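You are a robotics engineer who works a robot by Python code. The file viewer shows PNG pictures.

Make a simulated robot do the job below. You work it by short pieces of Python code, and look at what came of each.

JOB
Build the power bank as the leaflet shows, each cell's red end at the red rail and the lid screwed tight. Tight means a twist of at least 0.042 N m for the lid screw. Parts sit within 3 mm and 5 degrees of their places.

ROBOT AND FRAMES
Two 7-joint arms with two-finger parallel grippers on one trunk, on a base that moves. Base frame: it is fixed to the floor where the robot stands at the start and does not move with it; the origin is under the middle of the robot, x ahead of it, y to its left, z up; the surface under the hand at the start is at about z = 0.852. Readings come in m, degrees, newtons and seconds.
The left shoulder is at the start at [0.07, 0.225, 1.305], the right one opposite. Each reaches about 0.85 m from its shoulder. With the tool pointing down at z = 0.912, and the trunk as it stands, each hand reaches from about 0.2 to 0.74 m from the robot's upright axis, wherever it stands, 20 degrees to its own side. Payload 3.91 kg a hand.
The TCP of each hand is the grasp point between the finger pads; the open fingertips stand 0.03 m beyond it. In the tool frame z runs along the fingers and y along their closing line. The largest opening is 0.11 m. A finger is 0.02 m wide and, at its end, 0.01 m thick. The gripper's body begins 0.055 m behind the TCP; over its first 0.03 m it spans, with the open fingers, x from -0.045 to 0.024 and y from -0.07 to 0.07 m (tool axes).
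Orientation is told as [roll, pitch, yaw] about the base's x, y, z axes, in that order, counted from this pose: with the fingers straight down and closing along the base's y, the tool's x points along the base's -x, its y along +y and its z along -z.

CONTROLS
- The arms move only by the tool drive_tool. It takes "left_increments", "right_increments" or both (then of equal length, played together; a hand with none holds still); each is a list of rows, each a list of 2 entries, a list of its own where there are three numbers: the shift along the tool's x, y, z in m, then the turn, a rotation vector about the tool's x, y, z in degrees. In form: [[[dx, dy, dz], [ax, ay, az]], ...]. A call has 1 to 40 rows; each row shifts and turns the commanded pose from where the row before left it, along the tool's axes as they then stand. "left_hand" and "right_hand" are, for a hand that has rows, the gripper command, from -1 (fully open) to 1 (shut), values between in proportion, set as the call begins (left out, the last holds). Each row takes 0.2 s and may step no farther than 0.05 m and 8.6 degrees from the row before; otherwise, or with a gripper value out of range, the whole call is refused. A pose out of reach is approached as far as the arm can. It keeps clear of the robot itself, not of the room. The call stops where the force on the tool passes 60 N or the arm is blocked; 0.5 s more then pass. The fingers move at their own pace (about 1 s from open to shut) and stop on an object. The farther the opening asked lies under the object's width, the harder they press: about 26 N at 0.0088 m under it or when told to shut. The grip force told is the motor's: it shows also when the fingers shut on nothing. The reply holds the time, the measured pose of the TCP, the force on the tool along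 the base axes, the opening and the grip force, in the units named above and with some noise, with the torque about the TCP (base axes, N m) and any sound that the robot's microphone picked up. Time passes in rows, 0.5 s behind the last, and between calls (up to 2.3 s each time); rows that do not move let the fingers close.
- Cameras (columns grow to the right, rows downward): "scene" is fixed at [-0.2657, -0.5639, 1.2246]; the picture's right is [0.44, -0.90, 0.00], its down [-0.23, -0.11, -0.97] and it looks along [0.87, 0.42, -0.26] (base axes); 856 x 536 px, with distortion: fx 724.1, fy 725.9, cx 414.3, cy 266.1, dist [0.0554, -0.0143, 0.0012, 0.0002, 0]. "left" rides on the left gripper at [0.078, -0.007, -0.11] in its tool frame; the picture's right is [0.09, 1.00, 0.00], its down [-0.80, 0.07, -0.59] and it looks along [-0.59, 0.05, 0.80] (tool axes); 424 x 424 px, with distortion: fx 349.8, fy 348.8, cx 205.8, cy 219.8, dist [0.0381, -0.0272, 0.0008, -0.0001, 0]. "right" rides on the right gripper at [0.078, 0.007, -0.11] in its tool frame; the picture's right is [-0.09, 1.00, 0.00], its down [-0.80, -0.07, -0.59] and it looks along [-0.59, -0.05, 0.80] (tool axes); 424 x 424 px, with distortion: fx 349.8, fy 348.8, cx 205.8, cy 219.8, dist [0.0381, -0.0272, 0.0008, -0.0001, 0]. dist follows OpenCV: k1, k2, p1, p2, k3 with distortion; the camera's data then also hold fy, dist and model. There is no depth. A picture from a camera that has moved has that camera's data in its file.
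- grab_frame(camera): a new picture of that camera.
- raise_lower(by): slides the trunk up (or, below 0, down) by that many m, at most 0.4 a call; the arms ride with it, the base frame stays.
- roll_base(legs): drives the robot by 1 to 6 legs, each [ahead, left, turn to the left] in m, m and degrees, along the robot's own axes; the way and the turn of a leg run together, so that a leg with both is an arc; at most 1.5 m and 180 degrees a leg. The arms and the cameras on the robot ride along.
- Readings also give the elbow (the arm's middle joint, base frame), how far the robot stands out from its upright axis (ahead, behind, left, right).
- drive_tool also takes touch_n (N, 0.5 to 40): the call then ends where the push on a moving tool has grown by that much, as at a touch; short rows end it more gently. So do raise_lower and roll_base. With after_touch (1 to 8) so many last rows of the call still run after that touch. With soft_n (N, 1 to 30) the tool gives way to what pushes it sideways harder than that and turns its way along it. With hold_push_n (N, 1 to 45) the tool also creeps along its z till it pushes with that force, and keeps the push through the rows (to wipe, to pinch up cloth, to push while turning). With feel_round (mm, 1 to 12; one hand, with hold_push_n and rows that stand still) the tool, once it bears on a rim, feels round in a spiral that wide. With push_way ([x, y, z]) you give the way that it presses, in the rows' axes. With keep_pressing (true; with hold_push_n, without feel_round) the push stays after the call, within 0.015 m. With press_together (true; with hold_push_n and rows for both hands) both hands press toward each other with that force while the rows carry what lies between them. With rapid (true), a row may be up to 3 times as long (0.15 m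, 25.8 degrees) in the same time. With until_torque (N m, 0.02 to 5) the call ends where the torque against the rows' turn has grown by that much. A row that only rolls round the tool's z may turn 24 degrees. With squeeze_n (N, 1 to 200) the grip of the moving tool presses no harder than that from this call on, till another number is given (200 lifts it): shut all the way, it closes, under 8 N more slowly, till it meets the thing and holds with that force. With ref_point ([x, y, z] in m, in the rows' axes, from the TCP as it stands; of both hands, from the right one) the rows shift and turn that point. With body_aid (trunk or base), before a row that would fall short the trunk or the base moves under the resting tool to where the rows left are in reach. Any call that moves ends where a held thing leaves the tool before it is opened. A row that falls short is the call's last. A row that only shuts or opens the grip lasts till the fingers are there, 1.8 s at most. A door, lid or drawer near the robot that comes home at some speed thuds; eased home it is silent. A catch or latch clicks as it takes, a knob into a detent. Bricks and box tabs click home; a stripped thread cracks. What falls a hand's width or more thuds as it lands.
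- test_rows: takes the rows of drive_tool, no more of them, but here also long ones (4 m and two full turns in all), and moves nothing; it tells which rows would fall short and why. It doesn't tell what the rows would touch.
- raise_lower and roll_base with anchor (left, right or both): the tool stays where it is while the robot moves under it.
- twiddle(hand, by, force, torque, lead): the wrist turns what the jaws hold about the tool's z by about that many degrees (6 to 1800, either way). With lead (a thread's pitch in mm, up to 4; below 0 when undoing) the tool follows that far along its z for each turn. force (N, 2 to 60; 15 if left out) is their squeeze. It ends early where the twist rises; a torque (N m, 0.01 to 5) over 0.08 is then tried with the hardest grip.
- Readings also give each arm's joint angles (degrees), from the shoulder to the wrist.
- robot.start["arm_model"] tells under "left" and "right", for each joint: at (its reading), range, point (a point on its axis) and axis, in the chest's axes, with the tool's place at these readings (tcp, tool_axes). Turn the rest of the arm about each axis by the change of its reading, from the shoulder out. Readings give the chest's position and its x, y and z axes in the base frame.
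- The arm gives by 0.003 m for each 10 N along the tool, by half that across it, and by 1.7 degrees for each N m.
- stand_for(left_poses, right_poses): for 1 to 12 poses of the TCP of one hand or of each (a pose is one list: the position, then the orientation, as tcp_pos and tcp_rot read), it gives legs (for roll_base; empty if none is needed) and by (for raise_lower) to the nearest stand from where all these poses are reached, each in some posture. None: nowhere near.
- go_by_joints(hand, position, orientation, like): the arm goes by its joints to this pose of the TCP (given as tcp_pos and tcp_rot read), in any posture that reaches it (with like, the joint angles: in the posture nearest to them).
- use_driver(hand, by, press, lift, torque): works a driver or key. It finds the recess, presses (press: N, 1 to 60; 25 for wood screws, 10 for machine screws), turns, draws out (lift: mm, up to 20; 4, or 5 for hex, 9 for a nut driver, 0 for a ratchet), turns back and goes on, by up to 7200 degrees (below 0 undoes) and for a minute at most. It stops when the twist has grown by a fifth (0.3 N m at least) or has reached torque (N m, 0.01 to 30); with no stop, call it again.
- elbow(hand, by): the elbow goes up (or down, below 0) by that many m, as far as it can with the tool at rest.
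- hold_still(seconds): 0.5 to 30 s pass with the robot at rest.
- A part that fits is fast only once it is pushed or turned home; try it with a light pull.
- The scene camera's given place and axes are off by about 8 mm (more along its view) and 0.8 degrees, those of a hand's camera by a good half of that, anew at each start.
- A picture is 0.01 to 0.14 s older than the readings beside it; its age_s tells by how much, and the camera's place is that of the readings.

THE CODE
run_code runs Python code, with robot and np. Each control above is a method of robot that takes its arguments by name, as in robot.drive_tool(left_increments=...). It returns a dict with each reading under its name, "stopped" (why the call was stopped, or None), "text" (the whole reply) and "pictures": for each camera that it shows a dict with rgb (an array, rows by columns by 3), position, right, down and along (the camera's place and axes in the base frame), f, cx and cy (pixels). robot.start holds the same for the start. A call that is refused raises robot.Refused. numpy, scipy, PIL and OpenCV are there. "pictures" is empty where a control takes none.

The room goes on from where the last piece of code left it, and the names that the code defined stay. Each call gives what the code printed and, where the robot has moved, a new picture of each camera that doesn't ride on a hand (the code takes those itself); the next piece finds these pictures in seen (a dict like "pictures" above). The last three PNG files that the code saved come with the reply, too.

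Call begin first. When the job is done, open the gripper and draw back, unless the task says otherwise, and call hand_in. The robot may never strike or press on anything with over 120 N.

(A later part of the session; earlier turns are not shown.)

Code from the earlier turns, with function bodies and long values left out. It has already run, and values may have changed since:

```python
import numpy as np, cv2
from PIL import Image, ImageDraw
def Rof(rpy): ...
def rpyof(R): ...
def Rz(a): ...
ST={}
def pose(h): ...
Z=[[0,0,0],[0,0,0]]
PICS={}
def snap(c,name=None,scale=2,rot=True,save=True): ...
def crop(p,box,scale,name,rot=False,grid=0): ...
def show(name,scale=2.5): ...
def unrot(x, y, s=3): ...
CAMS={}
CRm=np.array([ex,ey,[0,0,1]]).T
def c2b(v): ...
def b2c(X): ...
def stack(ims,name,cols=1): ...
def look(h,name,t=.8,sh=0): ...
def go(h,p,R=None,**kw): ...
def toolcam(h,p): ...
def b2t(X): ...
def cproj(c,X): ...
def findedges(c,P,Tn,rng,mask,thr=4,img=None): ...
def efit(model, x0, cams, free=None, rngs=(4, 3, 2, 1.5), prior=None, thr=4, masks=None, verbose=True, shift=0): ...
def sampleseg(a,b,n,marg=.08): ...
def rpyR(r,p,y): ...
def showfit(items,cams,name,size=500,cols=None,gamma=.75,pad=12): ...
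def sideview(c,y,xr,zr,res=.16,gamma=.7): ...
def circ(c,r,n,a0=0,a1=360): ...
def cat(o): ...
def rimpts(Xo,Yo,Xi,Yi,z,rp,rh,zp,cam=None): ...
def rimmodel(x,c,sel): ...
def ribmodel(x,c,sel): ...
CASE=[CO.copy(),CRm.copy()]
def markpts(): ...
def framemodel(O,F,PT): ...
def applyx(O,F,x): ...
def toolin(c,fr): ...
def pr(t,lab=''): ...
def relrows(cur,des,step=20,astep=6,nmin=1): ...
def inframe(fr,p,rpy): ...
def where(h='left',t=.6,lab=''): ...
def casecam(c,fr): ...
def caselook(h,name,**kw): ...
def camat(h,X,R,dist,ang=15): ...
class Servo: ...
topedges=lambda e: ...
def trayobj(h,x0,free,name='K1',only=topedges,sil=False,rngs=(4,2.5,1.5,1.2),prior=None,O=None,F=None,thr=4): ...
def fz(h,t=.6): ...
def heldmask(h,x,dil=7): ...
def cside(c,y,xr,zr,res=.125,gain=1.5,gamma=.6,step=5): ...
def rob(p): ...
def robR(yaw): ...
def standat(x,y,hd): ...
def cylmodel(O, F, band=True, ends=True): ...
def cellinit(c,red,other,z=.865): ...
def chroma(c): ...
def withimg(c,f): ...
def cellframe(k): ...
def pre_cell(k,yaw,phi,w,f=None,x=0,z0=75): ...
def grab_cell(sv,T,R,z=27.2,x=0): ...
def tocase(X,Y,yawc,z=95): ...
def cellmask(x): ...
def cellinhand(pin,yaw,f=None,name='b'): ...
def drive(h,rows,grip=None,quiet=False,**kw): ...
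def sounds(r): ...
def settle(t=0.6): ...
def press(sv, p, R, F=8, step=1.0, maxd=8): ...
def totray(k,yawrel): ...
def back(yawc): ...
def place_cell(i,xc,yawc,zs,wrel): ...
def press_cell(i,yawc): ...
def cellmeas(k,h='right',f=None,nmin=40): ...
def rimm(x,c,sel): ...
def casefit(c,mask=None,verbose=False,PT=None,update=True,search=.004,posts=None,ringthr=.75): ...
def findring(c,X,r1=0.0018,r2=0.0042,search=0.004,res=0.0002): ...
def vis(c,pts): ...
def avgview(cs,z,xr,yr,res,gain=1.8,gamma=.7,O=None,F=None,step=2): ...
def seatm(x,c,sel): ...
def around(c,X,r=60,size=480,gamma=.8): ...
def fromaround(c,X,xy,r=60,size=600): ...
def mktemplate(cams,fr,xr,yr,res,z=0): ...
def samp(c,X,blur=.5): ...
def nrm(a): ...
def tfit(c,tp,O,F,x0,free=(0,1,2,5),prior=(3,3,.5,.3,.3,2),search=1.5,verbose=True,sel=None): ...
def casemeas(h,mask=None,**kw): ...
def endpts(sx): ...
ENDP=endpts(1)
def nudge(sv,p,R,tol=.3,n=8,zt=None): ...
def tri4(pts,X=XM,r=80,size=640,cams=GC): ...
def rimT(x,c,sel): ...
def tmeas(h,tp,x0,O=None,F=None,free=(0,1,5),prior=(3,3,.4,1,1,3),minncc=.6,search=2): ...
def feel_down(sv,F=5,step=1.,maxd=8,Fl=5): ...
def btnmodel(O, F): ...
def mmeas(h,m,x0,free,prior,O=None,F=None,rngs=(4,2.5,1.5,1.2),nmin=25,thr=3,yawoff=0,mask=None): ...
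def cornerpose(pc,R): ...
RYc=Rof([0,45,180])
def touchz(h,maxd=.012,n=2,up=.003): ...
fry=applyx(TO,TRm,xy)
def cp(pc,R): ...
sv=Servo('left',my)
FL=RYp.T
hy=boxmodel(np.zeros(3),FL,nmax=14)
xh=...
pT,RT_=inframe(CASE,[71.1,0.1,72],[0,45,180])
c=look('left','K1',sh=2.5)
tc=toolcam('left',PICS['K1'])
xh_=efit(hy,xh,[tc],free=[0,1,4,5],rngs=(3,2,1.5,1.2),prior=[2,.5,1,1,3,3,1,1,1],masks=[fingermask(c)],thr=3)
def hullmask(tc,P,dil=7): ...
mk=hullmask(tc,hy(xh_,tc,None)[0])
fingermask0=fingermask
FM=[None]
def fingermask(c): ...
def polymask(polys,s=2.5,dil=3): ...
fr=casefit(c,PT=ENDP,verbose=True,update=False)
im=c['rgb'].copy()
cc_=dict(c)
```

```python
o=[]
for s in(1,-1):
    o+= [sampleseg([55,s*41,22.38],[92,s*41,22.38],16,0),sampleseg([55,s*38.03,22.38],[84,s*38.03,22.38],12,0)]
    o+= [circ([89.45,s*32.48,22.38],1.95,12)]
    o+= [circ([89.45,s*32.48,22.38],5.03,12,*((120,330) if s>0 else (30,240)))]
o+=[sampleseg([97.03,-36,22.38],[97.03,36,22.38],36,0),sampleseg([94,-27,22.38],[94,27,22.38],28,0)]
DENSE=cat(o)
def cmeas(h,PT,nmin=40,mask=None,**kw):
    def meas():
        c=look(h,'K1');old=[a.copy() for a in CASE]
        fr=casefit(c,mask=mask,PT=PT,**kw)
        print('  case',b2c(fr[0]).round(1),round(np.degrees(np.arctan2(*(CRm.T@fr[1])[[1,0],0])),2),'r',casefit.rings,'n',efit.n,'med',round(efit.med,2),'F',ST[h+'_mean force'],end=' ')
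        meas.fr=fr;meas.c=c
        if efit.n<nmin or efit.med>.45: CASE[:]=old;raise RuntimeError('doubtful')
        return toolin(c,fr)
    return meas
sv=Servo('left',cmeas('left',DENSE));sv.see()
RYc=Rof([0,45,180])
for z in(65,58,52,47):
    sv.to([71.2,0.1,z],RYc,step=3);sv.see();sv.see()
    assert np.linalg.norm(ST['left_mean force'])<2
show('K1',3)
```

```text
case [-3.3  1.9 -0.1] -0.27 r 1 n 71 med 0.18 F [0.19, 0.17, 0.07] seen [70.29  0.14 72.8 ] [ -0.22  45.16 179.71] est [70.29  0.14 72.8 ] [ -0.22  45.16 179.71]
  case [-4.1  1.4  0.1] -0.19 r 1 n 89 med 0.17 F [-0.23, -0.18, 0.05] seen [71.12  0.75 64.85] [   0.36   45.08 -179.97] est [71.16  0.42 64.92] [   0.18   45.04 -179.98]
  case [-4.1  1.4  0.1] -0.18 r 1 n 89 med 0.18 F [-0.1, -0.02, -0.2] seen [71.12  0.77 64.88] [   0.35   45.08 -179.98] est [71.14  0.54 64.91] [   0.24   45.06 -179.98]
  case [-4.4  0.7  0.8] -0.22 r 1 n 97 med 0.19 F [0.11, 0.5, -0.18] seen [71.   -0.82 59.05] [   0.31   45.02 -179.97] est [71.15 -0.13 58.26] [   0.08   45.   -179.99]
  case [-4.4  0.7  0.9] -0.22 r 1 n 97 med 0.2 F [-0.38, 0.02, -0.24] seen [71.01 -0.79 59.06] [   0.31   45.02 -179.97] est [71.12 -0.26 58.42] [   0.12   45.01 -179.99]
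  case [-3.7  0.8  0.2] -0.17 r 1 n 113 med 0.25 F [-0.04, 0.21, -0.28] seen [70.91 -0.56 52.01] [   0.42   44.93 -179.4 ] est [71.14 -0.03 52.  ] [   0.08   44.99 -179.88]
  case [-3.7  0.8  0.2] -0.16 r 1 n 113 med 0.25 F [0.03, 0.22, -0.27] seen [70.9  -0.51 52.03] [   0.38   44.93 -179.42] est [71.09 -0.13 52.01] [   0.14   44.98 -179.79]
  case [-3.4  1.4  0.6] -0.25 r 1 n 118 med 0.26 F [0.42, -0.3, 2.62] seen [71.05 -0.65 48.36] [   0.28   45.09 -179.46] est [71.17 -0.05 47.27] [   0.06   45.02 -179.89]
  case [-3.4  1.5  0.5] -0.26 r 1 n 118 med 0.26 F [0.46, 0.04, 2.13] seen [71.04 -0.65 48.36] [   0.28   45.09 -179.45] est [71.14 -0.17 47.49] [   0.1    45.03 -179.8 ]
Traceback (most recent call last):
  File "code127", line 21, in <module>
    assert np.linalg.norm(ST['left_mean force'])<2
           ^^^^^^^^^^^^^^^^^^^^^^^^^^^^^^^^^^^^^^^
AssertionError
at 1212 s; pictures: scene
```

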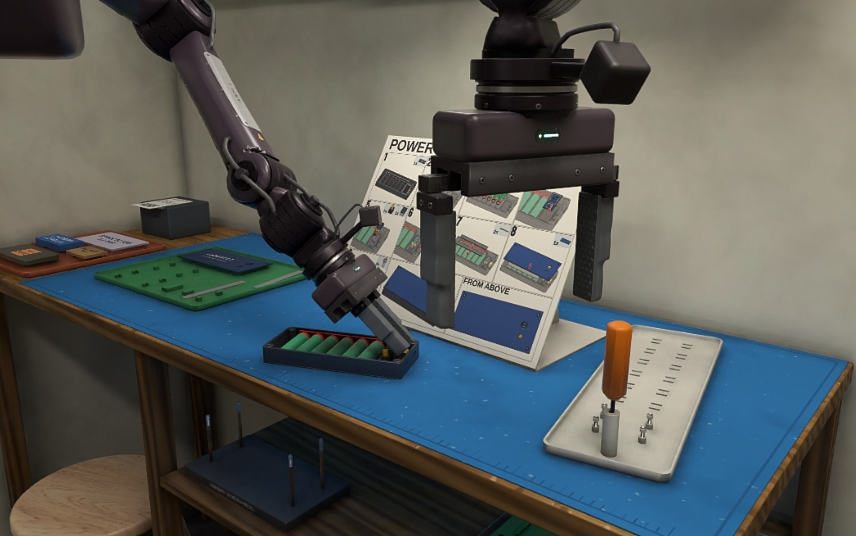

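```python
r=settle(2.0);print(r['text'])
c=look('left','K1');tc=toolcam('left',PICS['K1'])
xh2=efit(hy,xh_,[tc],free=[0,1,4,5],rngs=(3,2,1.5,1.2),prior=[2,.5,1,1,3,3,1,1,1],masks=[fingermask0(c)],thr=3)
cc_=dict(c);cc_['rgb']=np.clip(255*(c['rgb']/255.)**.6,0,255).astype(np.uint8)
crop(cc_,(110,130,330,270),6,'a',rot=True)
S_=snap('scene',save=False);crop(S_,(340,280,440,390),9,'b')
```

```text
clock: 1214.5
left_tcp_pos: [0.4996, -0.157, 0.9004]
left_tcp_rot: [0.3, 45.1, 98.9]
left_ft_force: [0.1, -0.2, 2.8]
left_mean force: [0.56, -0.01, 2.73]
left_wrist_torque: [-0.04, -0.04, 0.02]
left_opening: 0.0131
left_grip_force: 15.6
left_joint angles: [63.4, 36.6, -124.6, 91.7, 9.5, -19.9, -102.2]
left_elbow: [0.554, 0.221, 1.2956]
right_tcp_pos: [0.1659, -0.4306, 1.1009]
right_tcp_rot: [0.1, 0.0, 53.9]
right_ft_force: [0.2, 0.1, 0.2]
right_mean force: [0.2, 0.16, -0.19]
right_wrist_torque: [0.02, -0.01, -0.02]
right_opening: 0.1094
right_grip_force: 0.0
right_joint angles: [108.3, 82.2, -120.0, 120.5, -78.5, -3.9, 37.2]
right_elbow: [-0.1151, -0.4225, 1.4256]
trunk travel left (down, up): [-0.91, 0.03]
robot x, y, heading: [0.0899, 0.0728, -36.3]
stands out: [0.5, 0.265, 0.47, 0.591]
chest position: [0.0914, 0.0706, 1.4156]
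chest axes: [[0.8073, -0.5901, -0.0032], [0.5901, 0.8073, 0.001], [0.002, -0.0027, 1.0]]
efit [-16.56   0.11 -24.18   0.     0.77   0.28   9.8   13.7   15.3 ] n 22 med px 0.23
at 1215 s; pictures: scene, a.png, b.png
```

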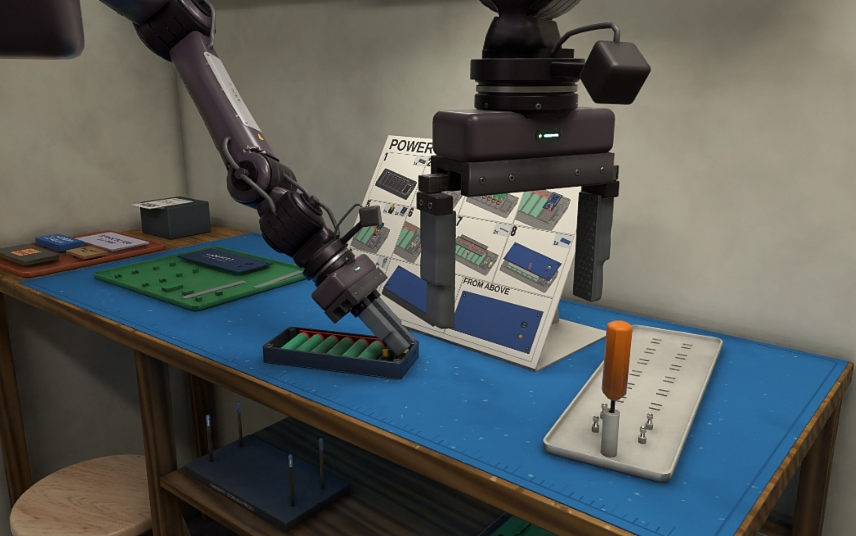

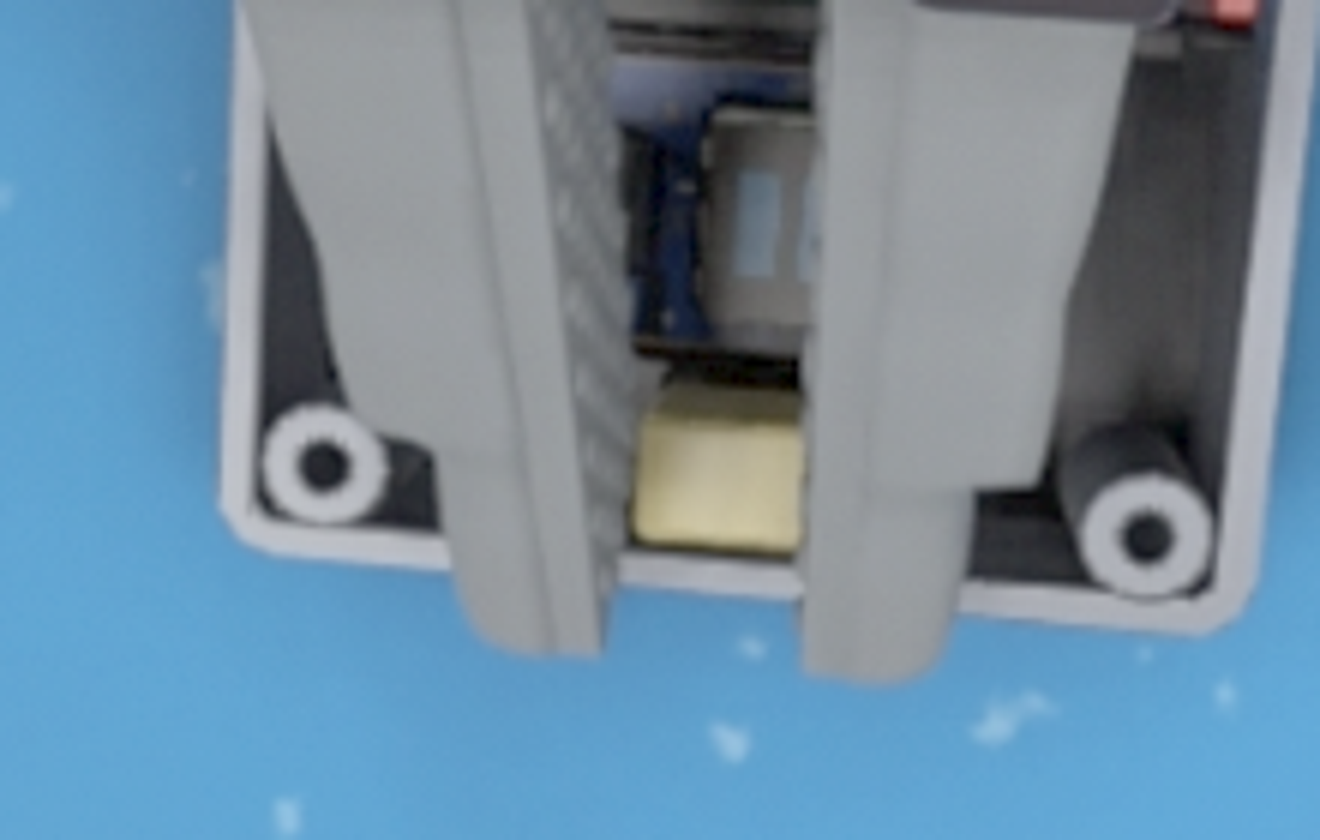

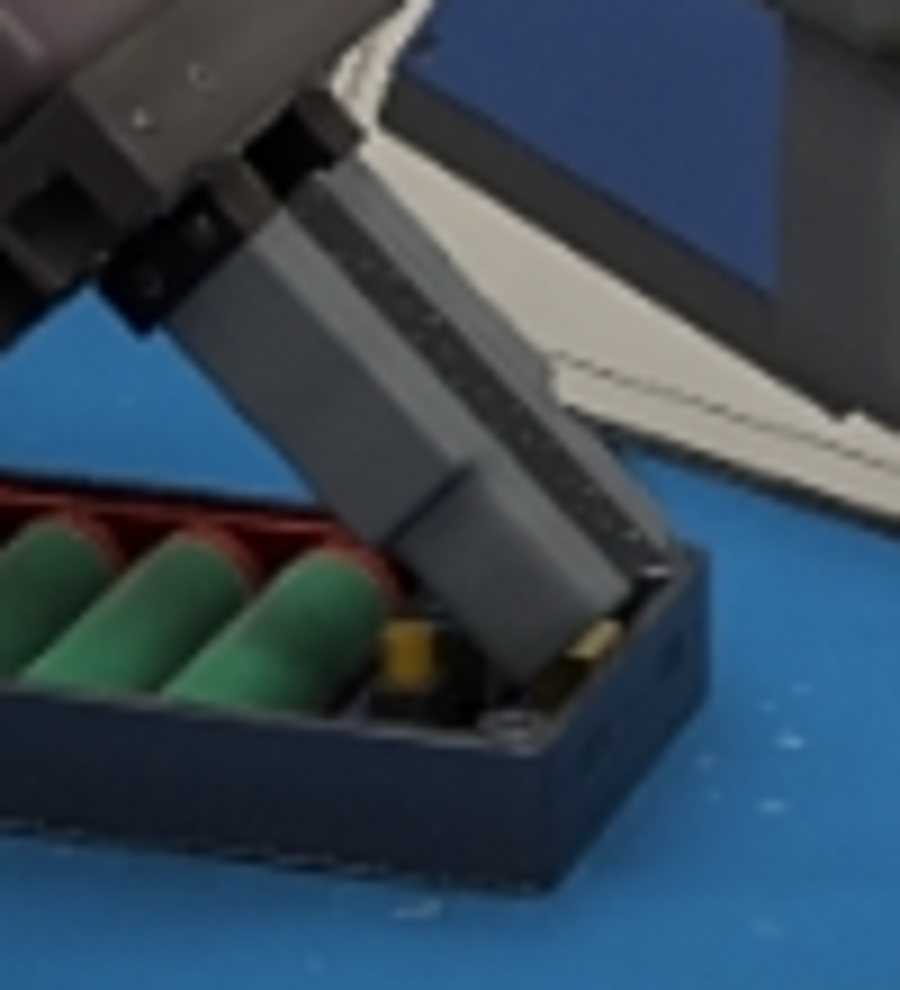

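```python
sv.est=None;sv.see()
p_=sv.est[0].copy();p_[2]+=3.0
sv.to(p_,sv.est[1]);sv.est=None;sv.see()
nudge(sv,[71.3,0.1,51.0],RYc,tol=.3)
print(sv.cur[0].round(2),rpyof(sv.cur[1]).round(2))
```

```text
case [-3.5  1.5  0.6] -0.27 r 1 n 118 med 0.24 F [0.4, -0.29, 2.57] seen [71.04 -0.65 48.34] [   0.29   45.08 -179.43] est [71.04 -0.65 48.34] [   0.29   45.08 -179.43]
  case [-3.3  0.9  0.2] -0.24 r 1 n 117 med 0.3 F [-0.33, 0.15, -0.22] seen [71.2  -0.23 50.08] [   0.35   44.9  -179.43] est [71.2  -0.23 50.08] [   0.35   44.9  -179.43]
  case [-3.4  0.5  1. ] -0.21 r 1 n 119 med 0.25 F [-0.21, 0.51, -0.02] seen [71.29  0.64 50.92] [ -0.21  44.74 179.68] est [71.29  0.37 50.96] [ -0.1   44.87 179.84]
  case [-3.8  1.3 -0.2] -0.2 r 2 n 117 med 0.27 F [0.01, -0.14, 0.2] seen [70.94 -0.39 50.76] [ -0.45  45.11 179.5 ] est [71.18 -0.06 50.92] [ -0.15  45.04 179.83]
  case [-2.7  0.5  0. ] -0.29 r 1 n 119 med 0.29 F [-0.13, 0.15, 0.03] seen [71.1   0.26 51.11] [ -0.49  45.11 179.5 ] est [71.25  0.14 51.03] [ -0.12  45.03 179.88]
[71.1   0.26 51.11] [ -0.49  45.11 179.5 ]
at 1222 s; pictures: scene
```

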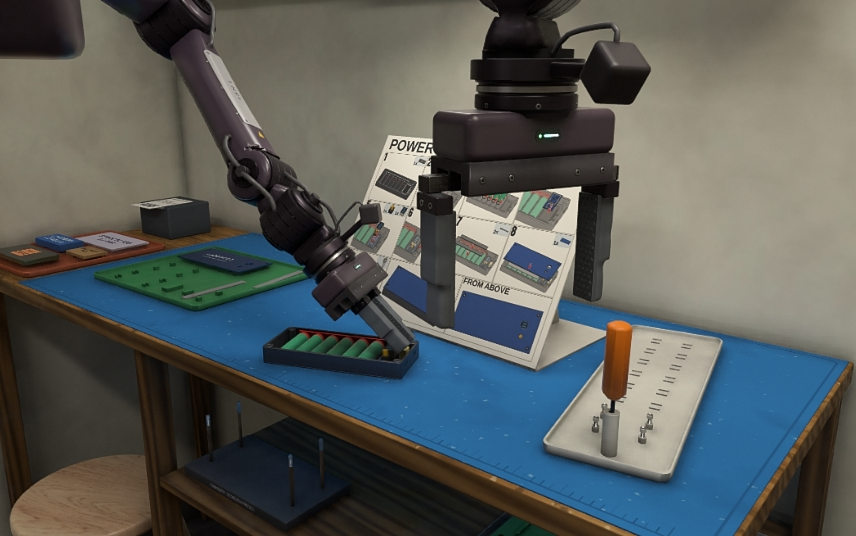

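```python
def vstep(h,d,tail=0,**kw):
    R=pose(h)[1];return drive(h,[[(R.T@np.array(d,float)/1000).tolist(),[0,0,0]]]+[Z]*tail,quiet=True,**kw)
def blk(cur,x): 
    Rh=cur[1]@FL;top=cur[0]+Rh@x[:3];return top,top+Rh@rpyR(*x[3:6])@[0,0,-x[8]]
def feelv(sv,F=3,step=1.0,maxd=8,Fl=3,extra=None):
    d=0
    while d<maxd-1e-6:
        r=vstep(sv.h,[0,0,-step]);d+=step
        cur=sv.meas();sv.cur=cur;f=np.array(ST[sv.h+'_mean force'])
        print('d',d,cur[0].round(2),rpyof(cur[1]).round(1),extra(cur) if extra else '')
        if f[2]>F or np.hypot(*f[:2])>Fl: break
    sv.est=None
    return f
ex_=lambda cur:'bottom '+str(blk(cur,xh_)[1].round(2))
feelv(sv,F=2,maxd=6,extra=ex_)
```

```text
case [-3.2  0.8  1.1] -0.25 r 2 n 121 med 0.27 F [-0.07, -0.15, 0.12] d 1.0 [70.97  0.47 49.99] [ -0.3  45.1 179.6] bottom [87.55  0.47 10.54]
  case [-3.6  0.4  0.1] -0.16 r 2 n 122 med 0.27 F [-0.04, 0.7, 1.48] d 2.0 [70.97  0.4  48.67] [ -0.4  45.1 179.5] bottom [87.59  0.44  9.23]
  case [-3.2  0.8  0. ] -0.19 r 2 n 122 med 0.28 F [1.33, -0.34, 1.95] d 3.0 [70.87  0.2  48.44] [ -0.5  45.2 179.5] bottom [87.55  0.27  9.02]
  case [-2.6  1.1  0.6] -0.22 r 1 n 122 med 0.3 F [1.13, 0.13, 3.46] d 4.0 [70.91 -0.04 47.71] [ -0.5  45.2 179.5] bottom [87.56  0.03  8.28]
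at 1227 s; pictures: scene
```

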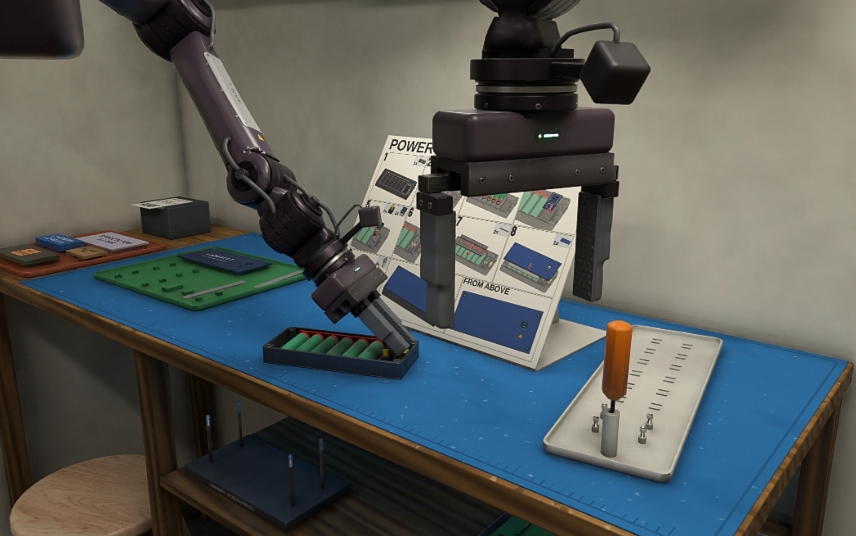

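```python
c=CAMS['K1'];CAMS['YA']=c;tc=toolcam('left',PICS['K1'])
xh2=efit(hy,xh_,[tc],free=[0,1,4,5],rngs=(3,2,1.5,1.2),prior=[2,.5,1,1,3,3,1,1,1],masks=[fingermask0(c)],thr=3)
vstep('left',[0,0,4]);sv.est=None;sv.see();c2=CAMS['K1'];tc2=toolcam('left',PICS['K1'])
xh3=efit(hy,xh_,[tc2],free=[0,1,4,5],rngs=(3,2,1.5,1.2),prior=[2,.5,1,1,3,3,1,1,1],masks=[fingermask0(c)],thr=3)
showfit([(hy,xh_)],[tc,tc2],'a',size=700,pad=20,gamma=.55)
# which stored views see the socket
Xs_=c2b([88,0,4])
for n_,c_ in CAMS.items():
    if n_[:2] in('CR','CL') or n_[0] in 'SE' or n_[:2] in('BV','BW'):
        u=cproj(c_,Xs_)[0];v=b2c(c_['position'])-np.array([88,0,4])
        if 10<u[0]<414 and 10<u[1]<250: print(n_,u.round(0),v.round(0),end=' | ')
```

```text
efit [-16.56   0.11 -24.18   0.     1.18  -0.3    9.8   13.7   15.3 ] n 22 med px 0.22
  case [-3.4  1.3 -0.2] -0.3 r 2 n 120 med 0.29 F [-0.07, -0.01, -0.02] seen [70.92  0.65 50.12] [ -0.47  45.17 179.47] est [70.92  0.65 50.12] [ -0.47  45.17 179.47]
efit [-16.52   0.11 -24.18   0.     1.53   0.73   9.8   13.7   15.3 ] n 22 med px 0.34
CL1 [ 41. 105.] [-109.  -39.  229.] | CL2 [116. 210.] [-166.  -48.  201.] | CL3 [103. 215.] [-137.  -35.  223.] | CL4 [221. 244.] [-200.  -33.  189.] | CL5 [180. 232.] [-141.  -16.  229.] | CL6 [301. 189.] [-139.   68.  200.] | CL7 [289. 186.] [-144.   17.  226.] | CL8 [326.  71.] [-85. -21. 251.] | CL9 [363.  98.] [-128.   47.  224.] | CR0 [ 78. 123.] [-138.  -28.  251.] | CR1 [ 64. 120.] [-111.  -69.  203.] | CR2 [ 75. 130.] [-119.  -55.  228.] | CR3 [91. 11.] [-79. -12. 252.] | CR12 [322.  57.] [-102.   22.  253.] | CR13 [349.  39.] [-84.  64. 203.] | CR15 [303. 181.] [-108.   27.  250.] | CR16 [319. 165.] [-121.   63.  202.] | CR17 [317. 180.] [-123.   43.  228.] | CR18 [267. 229.] [-128.   -0.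  252.] | CR19 [237. 236.] [-168.   50.  196.] | CR20 [238. 233.] [-148.   39.  225.] | E0 [89. 62.] [-63. -12. 171.] | E0c [91. 61.] [-62. -12. 170.] | E3 [298.  15.] [-42.  16. 170.] | E3c [299.  14.] [-42.  16. 169.] | E5 [411.  56.] [-104.   69.  179.] | E5c [411.  57.] [-104.   69.  180.] | E6 [ 14. 115.] [-147.  -44.  189.] | E6c [ 15. 116.] [-146.  -45.  188.] | E9 [71. 93.] [-98. -42. 247.] | E9c [73. 93.] [-96. -43. 247.] | S0 [187. 106.] [-16. -60. 180.] | S0c [189. 108.] [-15. -61. 180.] | S1 [213.  73.] [ 45.  -0. 180.] | S1c [211.  76.] [ 46.  -1. 181.] | S2 [237.  98.] [ -9.  57. 181.] | S2c [235.  97.] [ -8.  56. 181.] | S3 [238.  99.] [-12.  19. 187.] | S3c [235.  98.] [-11.  19. 187.] | S4 [218.  74.] [ 80.  15. 167.] | S4c [217.  76.] [ 81.  14. 167.] | BV0 [199.  57.] [ 27.   0. 191.] | BV0c [199.  59.] [ 28.   0. 192.] | BV1 [240. 106.] [-24.  49. 192.] | BV1c [238. 104.] [-23.  48. 192.] | BV2 [197. 139.] [-68.  -2. 190.] | BV2c [198. 136.] [-66.  -2. 190.] | BW0 [231.  94.] [-20.  39. 201.] | BW0c [224.  93.] [-16.  39. 200.] | BW1 [202.  58.] [ 21.   1. 200.] | BW1c [201.  66.] [ 25.   0. 199.] |
at 1228 s; pictures: scene, a.png
```

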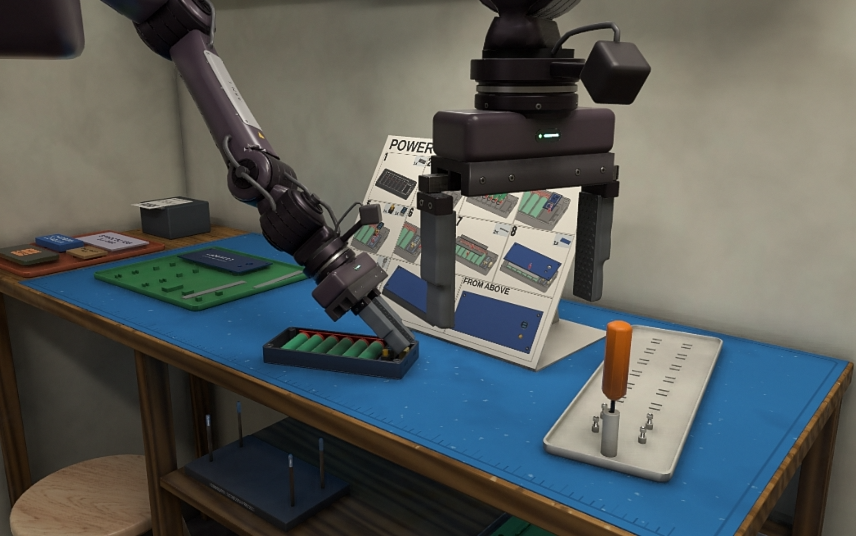

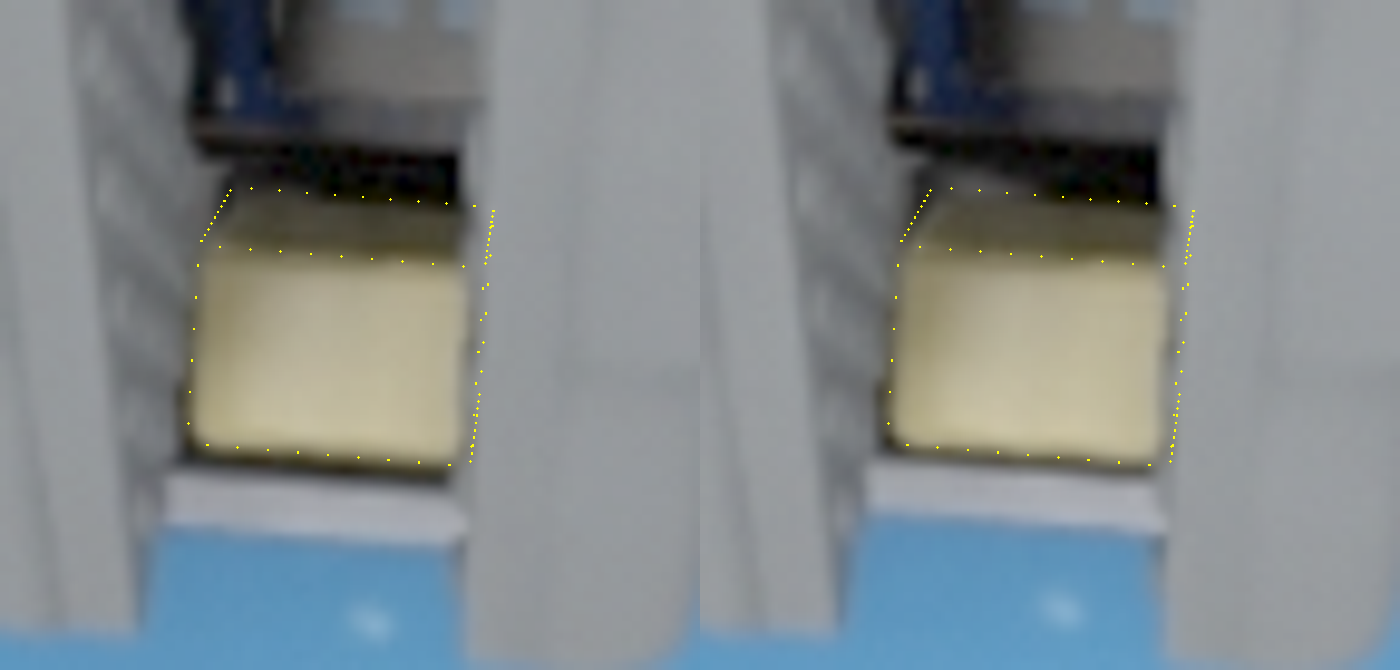

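```python
ims=[]
for n_ in ['S0c','S1c','S2c','BV1c','BV2c','BW0c','CL2','CL4','CR16']:
    c_=CAMS[n_];u=cproj(c_,c2b([86,0,8]))[0];v=b2c(c_['position'])-np.array([88,0,4])
    r_=36
    im=np.clip(255*(c_['rgb']/255.*1.6)**.6,0,255).astype(np.uint8)
    lo=(u-r_).astype(int);s=540/(2*r_)
    I=Image.fromarray(im).crop((*lo,*(lo+2*r_))).resize((540,540),Image.BICUBIC);d=ImageDraw.Draw(I)
    for z,col in((2,(255,255,0)),(9,(255,0,0))):
        for sx in(1,-1):
            for sy in(1,-1):
                q=(cproj(c_,c2b([88+5.2*sx,7.2*sy,z]))[0]-lo+.5)*s;d.ellipse([*(q-2),*(q+2)],fill=col)
    I=I.rotate(180);ImageDraw.Draw(I).text((5,5),n_+str(v.round(0)),fill=(255,255,0));ims.append(I)
stack(ims,'a',3)
```

```text
at 1228 s; pictures: a.png
```

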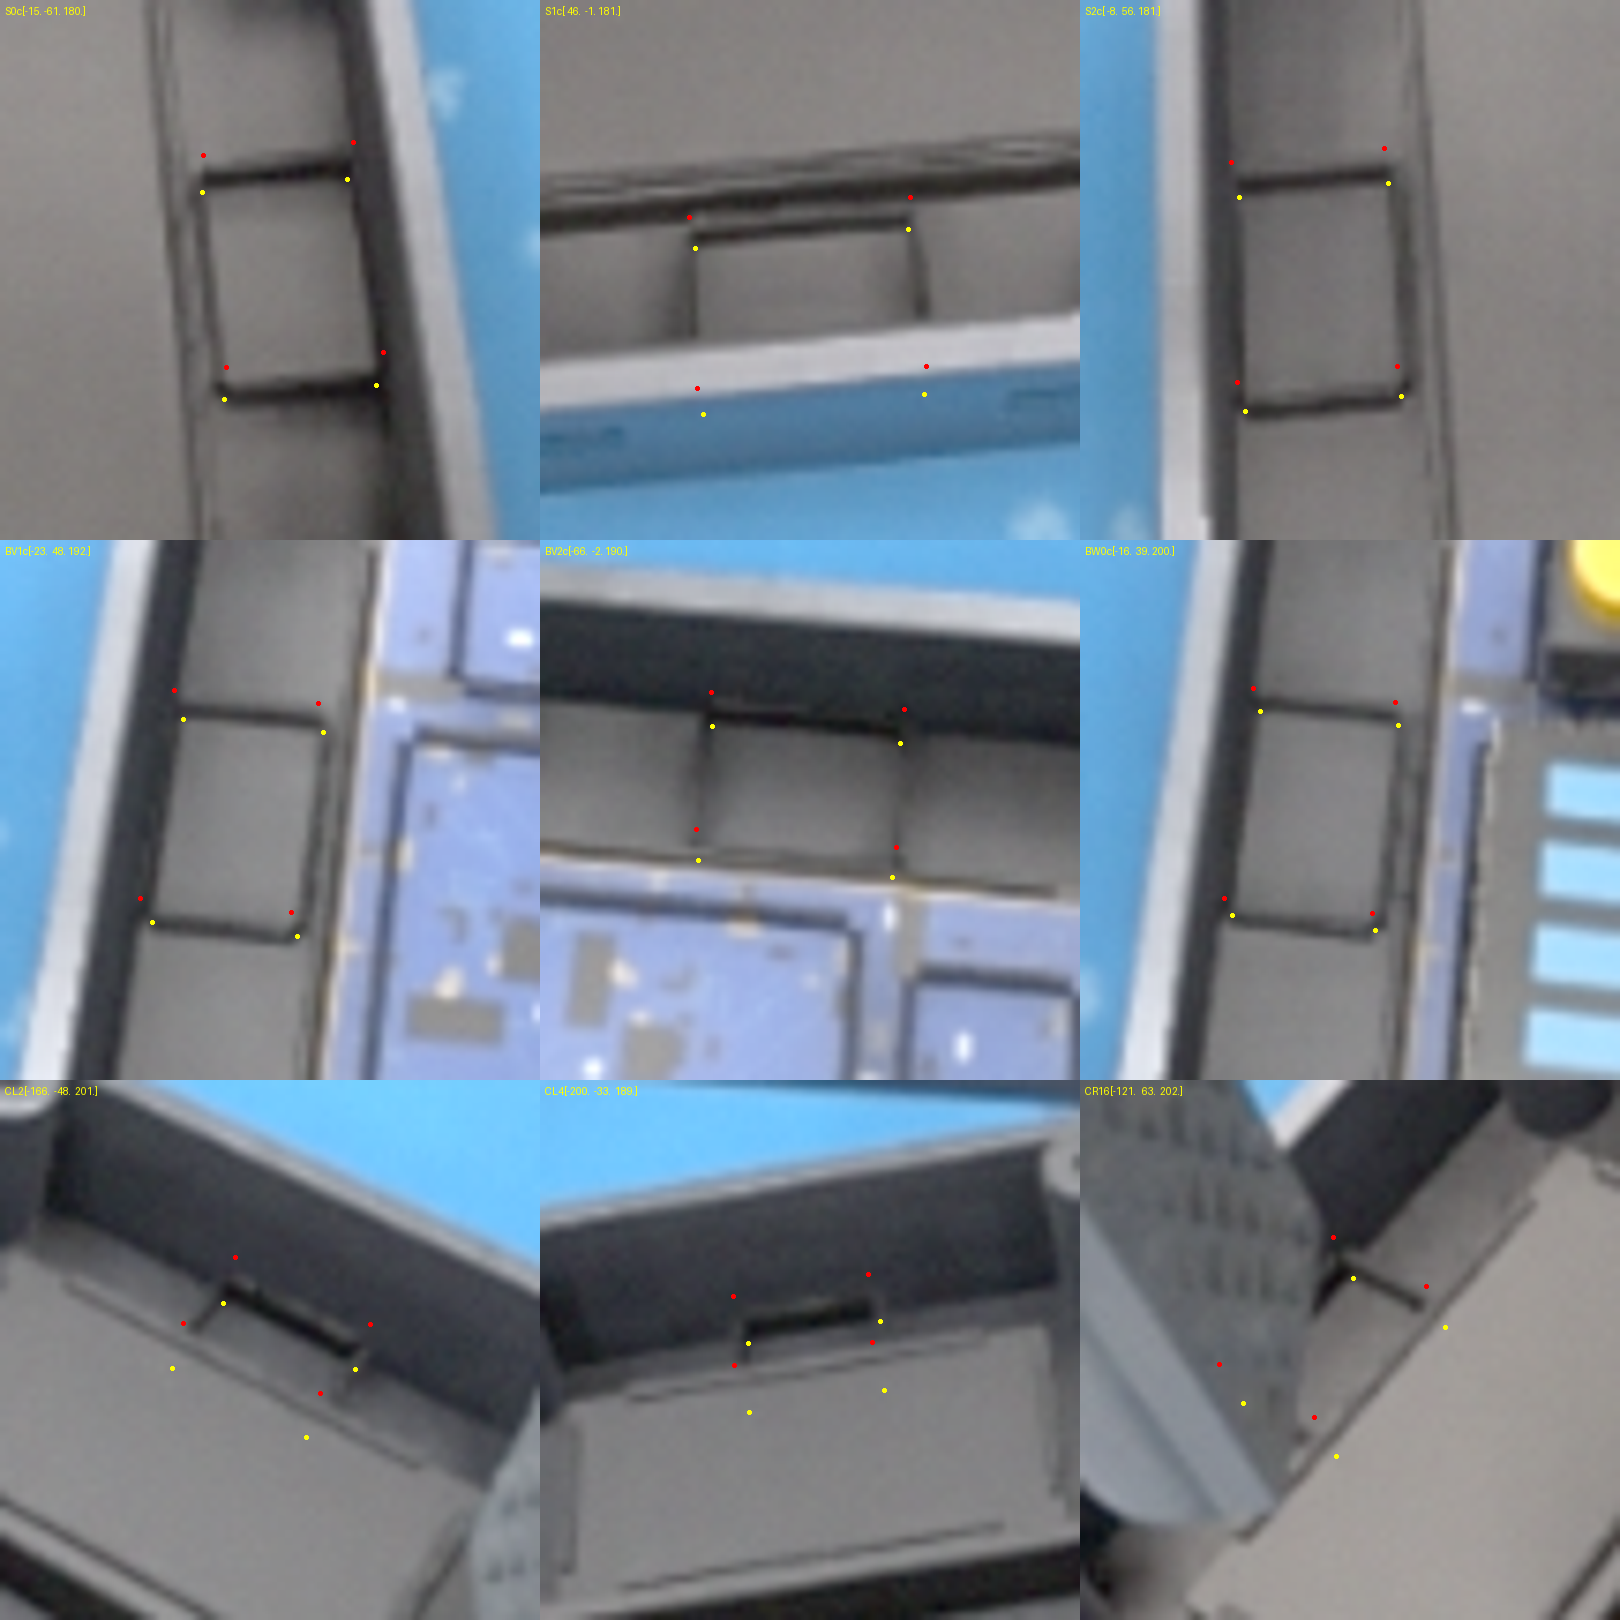

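```python
xh=np.array([-16.55,0.11,-24.18,0,1.0,0.2,9.8,13.7,15.3])
ex_=lambda cur:'top '+str(blk(cur,xh)[0].round(2))+' bottom '+str(blk(cur,xh)[1].round(2))
print(ex_(sv.cur))
nudge(sv,[71.6,0.1,50.6],RYc,tol=.25)
print(ex_(sv.cur))
feelv(sv,F=1.4,maxd=5,extra=ex_)
```

```text
top [87.54  0.62 25.99] bottom [87.86  0.71 10.69]
  case [-4.4  1.5  0.4] -0.24 r 2 n 120 med 0.29 F [-0.3, 0.7, 0.41] seen [70.99  0.69 50.54] [   0.32   45.06 -179.94] est [71.29  0.39 50.57] [   0.16   45.03 -179.97]
  case [-2.6  1.4  0.2] -0.28 r 1 n 110 med 0.24 F [0.06, 1.3, 0.25] seen [72.11 -0.55 51.25] [   0.17   44.84 -179.66] est [71.77 -0.12 50.82] [   0.06   44.95 -179.89]
  case [-3.8  1.5  0.8] -0.26 r 1 n 112 med 0.26 F [0.16, 0.54, -0.07] seen [72.06  0.2  51.68] [   0.25   44.81 -179.62] est [71.71  0.13 50.87] [   0.06   44.95 -179.9 ]
  case [-3.2  0.9 -0.3] -0.19 r 1 n 115 med 0.27 F [0.02, -0.3, 0.43] seen [71.47 -0.25 50.82] [   0.24   44.86 -179.61] est [71.57  0.03 50.64] [   0.05   44.97 -179.92]
  case [-3.7  0.5 -0.4] -0.19 r 2 n 117 med 0.27 F [0.02, 0.01, -0.1] seen [71.14  0.03 51.02] [   0.23   44.86 -179.61] est [71.51  0.09 50.68] [   0.05   44.97 -179.92]
  case [-3.7  0.7  0. ] -0.23 r 1 n 114 med 0.26 F [0.4, 0.17, 0.27] seen [71.88 -0.25 50.67] [   0.22   44.82 -179.61] est [71.66  0.03 50.61] [   0.05   44.96 -179.92]
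  case [-4.2  0.8 -0.2] -0.24 r 1 n 117 med 0.26 F [0.04, 0.0, 0.06] seen [71.65  0.49 51.11] [   0.22   44.83 -179.59] est [71.61  0.18 50.7 ] [   0.05   44.97 -179.92]
  case [-3.2  1.6 -0. ] -0.26 r 1 n 115 med 0.27 F [-0.17, 0.42, -0.05] seen [71.75 -0.24 50.62] [  0.06  45.06 179.89] est [71.63  0.03 50.6 ] [  0.01  45.01 179.98]
top [88.32 -0.41 26.46] bottom [88.6  -0.42 11.16]
  case [-3.2  0.8  0.1] -0.3 r 1 n 118 med 0.28 F [-0.77, 0.54, 0.77] d 1.0 [71.78  0.09 49.47] [  0.   45.  179.9] top [88.33 -0.06 25.3 ] bottom [88.6  -0.06 10.  ]
  case [-3.3  0.8  0.1] -0.29 r 1 n 118 med 0.25 F [0.27, 0.84, 1.39] d 2.0 [71.78 -0.05 48.98] [  0.   45.  179.9] top [88.34 -0.2  24.8 ] bottom [88.61 -0.2   9.5 ]
  case [-3.8  1.4  0.9] -0.33 r 1 n 118 med 0.26 F [0.28, 1.02, 3.02] d 3.0 [71.73 -0.21 48.35] [ -0.   45.1 179.9] top [88.31 -0.33 24.19] bottom [88.59 -0.32  8.89]
at 1245 s; pictures: scene
```

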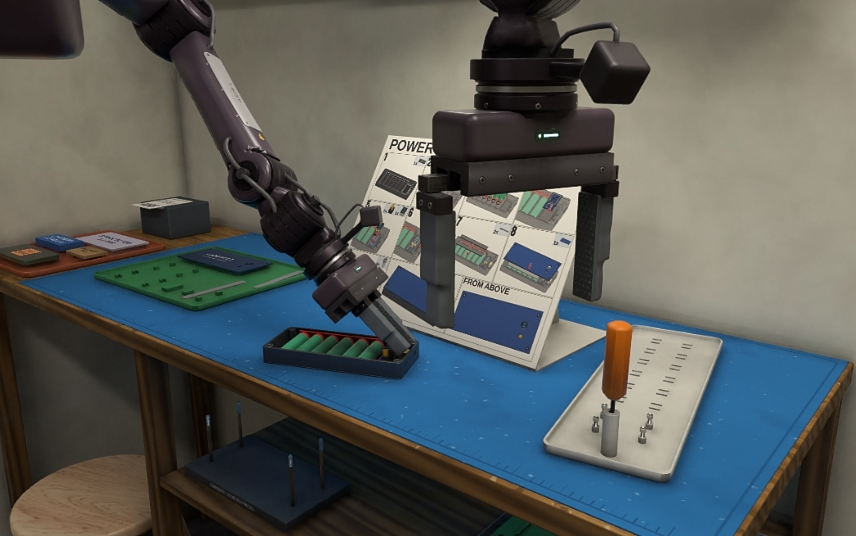

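```python
vstep('left',[0,0,5]);vstep('left',[0,0,25]);settle(.8)
fs=[robot.grab_frame(camera='scene')['pictures']['scene'] for _ in range(6)]
S_=dict(fs[0]);S_['rgb']=np.clip(255*(np.mean([f_['rgb'] for f_ in fs],0)/255*1.3)**.7,0,255).astype(np.uint8)
crop(S_,(370,295,430,365),14,'a',grid=10)
ims=[]
for n_ in ['Y0','Y1','Y2','Y3']:
    ims.append(around(CAMS[n_],fry[0],r=35,size=420))
stack(ims,'b',4)
print(ST['left_tcp_pos'])
for n_ in ['L5','L6']: print(n_,PICS[n_]['rgb'].shape)
stack([Image.fromarray(PICS[n_]['rgb']).crop((0,0,424,290)).resize((848,580),Image.LANCZOS).rotate(180) for n_ in ['L6','L7']],'c',2)
```

```text
[0.4996, -0.159, 0.9291]
L5 (424, 424, 3)
L6 (424, 424, 3)
at 1247 s; pictures: scene, a.png, b.png, c.png
```

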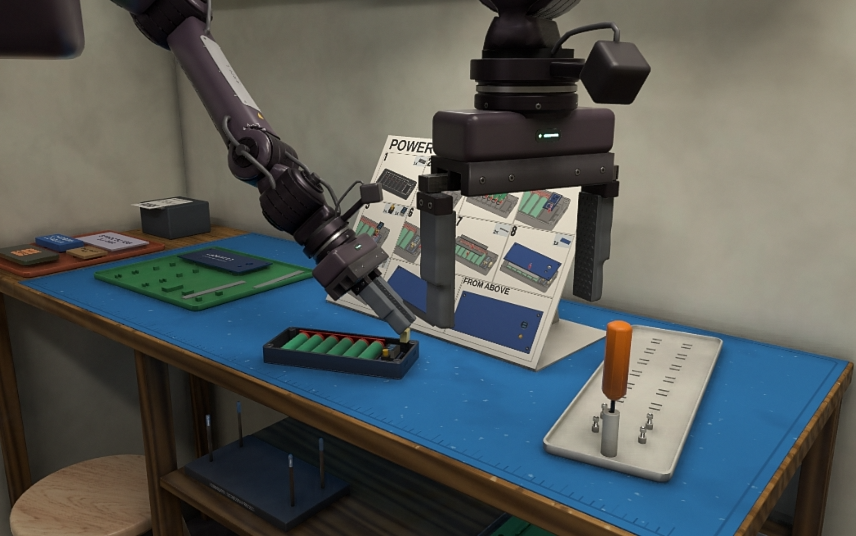

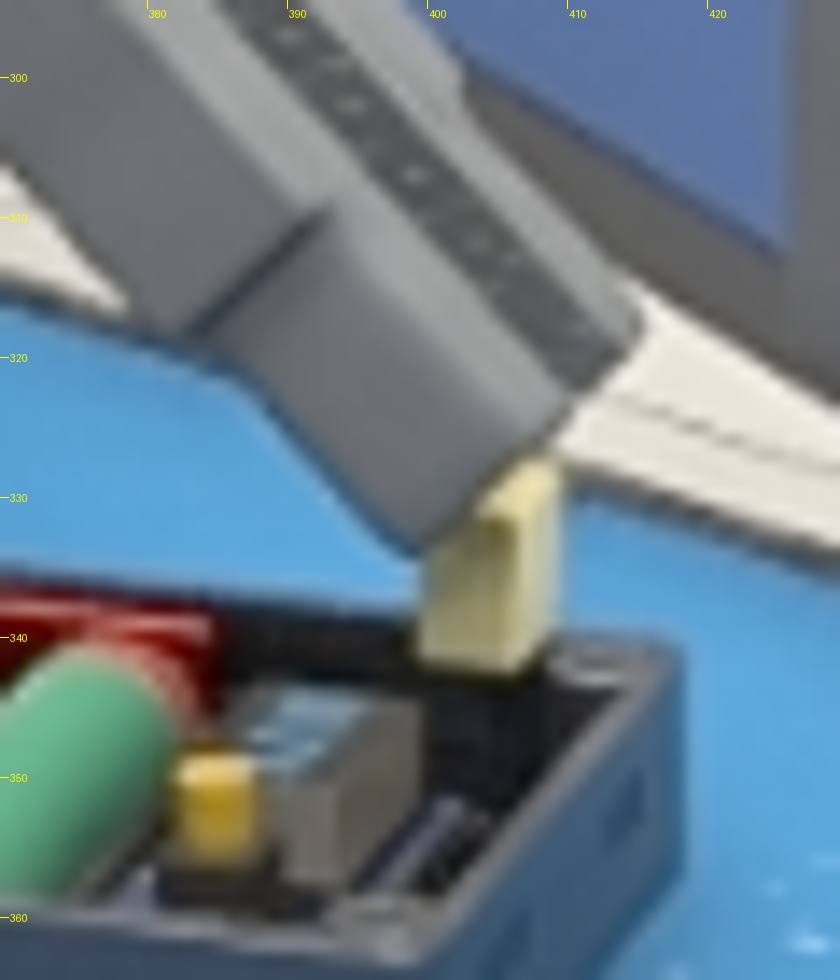

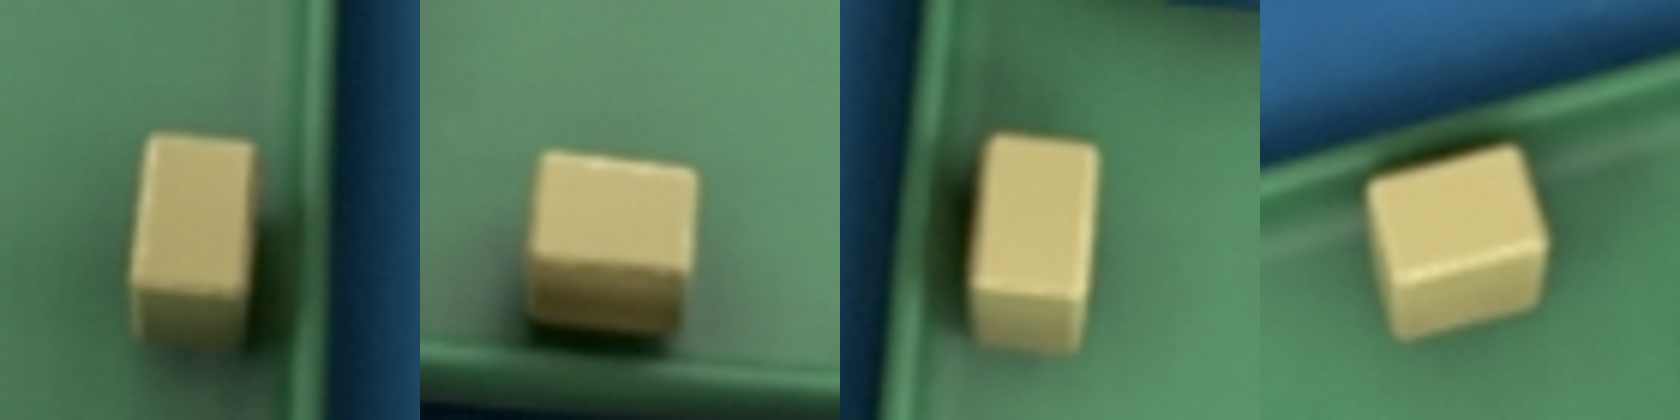

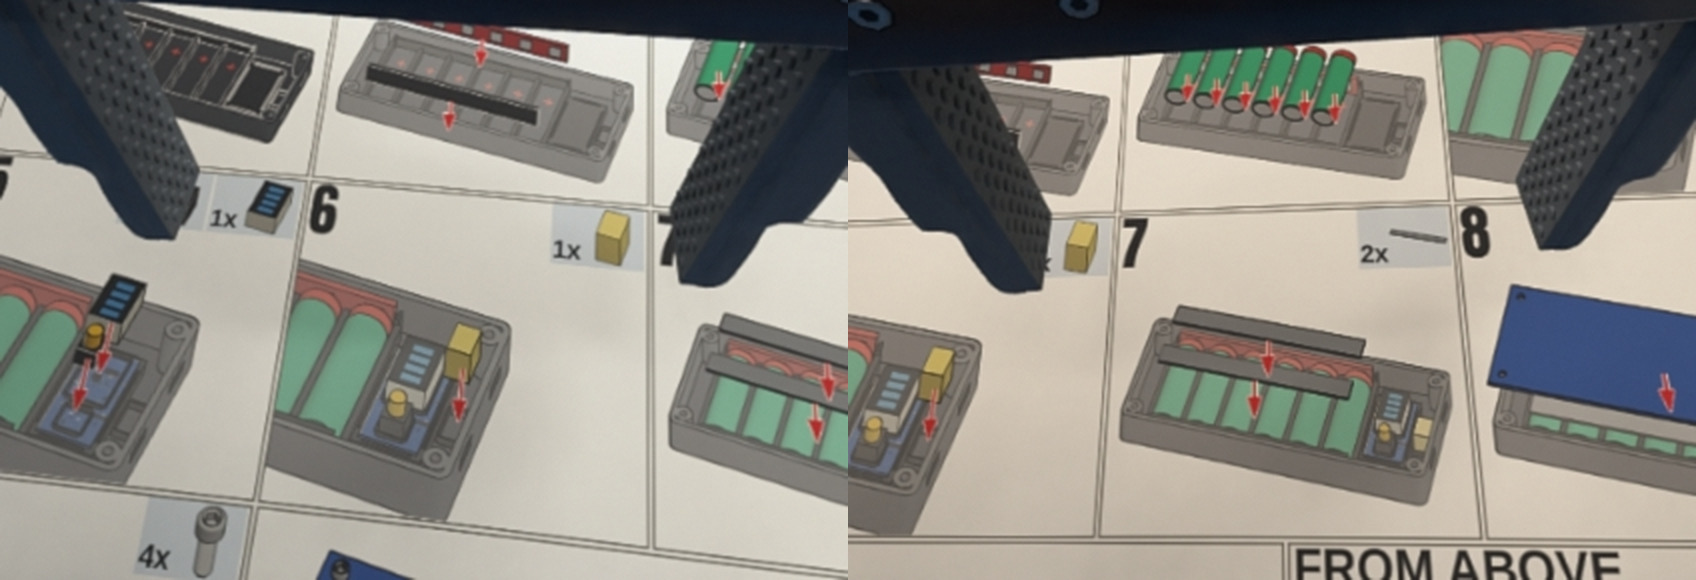

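```python
sv.est=None;sv.see()
sv.to([71.3,0.1,58],RYc,step=5);sv.see()
sv.to([71.3,0.1,52],RYc,step=3);sv.see()
nudge(sv,[71.3,0.1,51.5],RYc,tol=.3)
def inhand():
    tc=toolcam('left',PICS['K1']);tc['rgb']=PICS['K1']['rgb']
    return efit(hy,xh,[tc],free=[0,4],rngs=(3,2,1.5,1.2),prior=[2,.5,1,1,3,3,1,1,1],masks=[fingermask0(CAMS['K1'])],thr=3,verbose=False)[[0,4]].round(2)
ex_=lambda cur:'bottom '+str(blk(cur,xh)[1].round(2))+' inhand '+str(inhand())
print(ex_(sv.cur))
feelv(sv,F=6.5,maxd=8,Fl=3,extra=ex_)
show('K1',3)
```

```text
case [-3.3  1.  -0.3] -0.21 r 1 n 62 med 0.16 F [0.0, -0.04, -0.24] seen [72.98 -0.21 78.23] [  0.11  44.94 179.87] est [72.98 -0.21 78.23] [  0.11  44.94 179.87]
  case [-3.8  1.1  0.8] -0.23 r 1 n 110 med 0.22 F [0.12, -0.06, -0.02] seen [69.87  0.02 57.58] [  0.06  45.08 179.91] est [70.59  0.06 57.79] [  0.03  45.04 179.96]
  case [-2.4  0.4 -0.1] -0.25 r 1 n 120 med 0.28 F [-0.01, 0.26, -0.05] seen [70.54  0.58 51.46] [  0.01  45.02 179.88] est [71.05  0.26 51.82] [  0.    45.01 179.96]
  case [-3.2  2.1  0.2] -0.28 r 2 n 117 med 0.26 F [0.09, -0.39, -0.37] seen [70.9   0.12 50.9 ] [   0.01   44.98 -179.63] est [71.2   0.1  51.35] [   0.     45.   -179.91]
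  case [-3.7  1.5  0.2] -0.25 r 1 n 117 med 0.25 F [-0.14, 0.16, -0.02] seen [71.06  0.21 51.56] [   0.03   44.93 -179.59] est [71.25  0.12 51.51] [   0.01   44.99 -179.92]
bottom [87.83  0.2  12.06] inhand [-16.34   2.52]
  case [-2.7  1.6  0.4] -0.25 r 1 n 117 med 0.27 F [-0.11, 0.85, 0.41] d 1.0 [71.24  0.04 50.49] [  -0.    44.9 -179.7] bottom [87.98  0.07 10.98] inhand [-16.33   1.56]
  case [-2.7  1.6  0.4] -0.27 r 1 n 117 med 0.25 F [0.01, 0.73, 0.57] d 2.0 [71.24 -0.06 49.99] [  -0.1   44.9 -179.6] bottom [87.99 -0.02 10.48] inhand [-16.37   1.34]
  case [-3.5  1.2 -0.1] -0.27 r 2 n 118 med 0.25 F [0.3, 0.89, 2.37] d 3.0 [71.15 -0.27 48.84] [  -0.    45.  -179.6] bottom [87.98 -0.26  9.36] inhand [-16.44   1.02]
  case [-3.1  0.5  0.6] -0.29 r 1 n 118 med 0.22 F [1.26, -1.15, 1.88] d 4.0 [71.03 -0.43 48.65] [  -0.    45.1 -179.6] bottom [87.92 -0.4   9.21] inhand [-16.48   0.8 ]
  case [-2.7  1.7 -0. ] -0.23 r 2 n 118 med 0.26 F [0.66, -1.67, 3.52] d 5.0 [70.9  -0.46 48.09] [   0.    45.3 -179.6] bottom [87.94 -0.47  8.71] inhand [-16.53   0.74]
  case [-3.6  1.6  0.9] -0.23 r 2 n 120 med 0.26 F [0.59, -1.04, 3.98] d 6.0 [70.85 -0.47 47.45] [   0.1   45.3 -179.6] bottom [87.88 -0.5   8.06] inhand [-16.53   0.87]
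  case [-3.1  1.4  0.2] -0.27 r 1 n 122 med 0.26 F [0.7, 0.87, 5.38] d 7.0 [70.94 -0.68 46.49] [  -0.    45.2 -179.6] bottom [87.91 -0.65  7.08] inhand [-16.58   0.75]
  case [-3.1  1.4  0.2] -0.28 r 2 n 121 med 0.26 F [-0.04, 0.7, 6.28] d 8.0 [70.92 -0.49 46.03] [   0.1   45.3 -179.6] bottom [87.91 -0.53  6.63] inhand [-16.55   0.87]
at 1265 s; pictures: scene, K1.png
```

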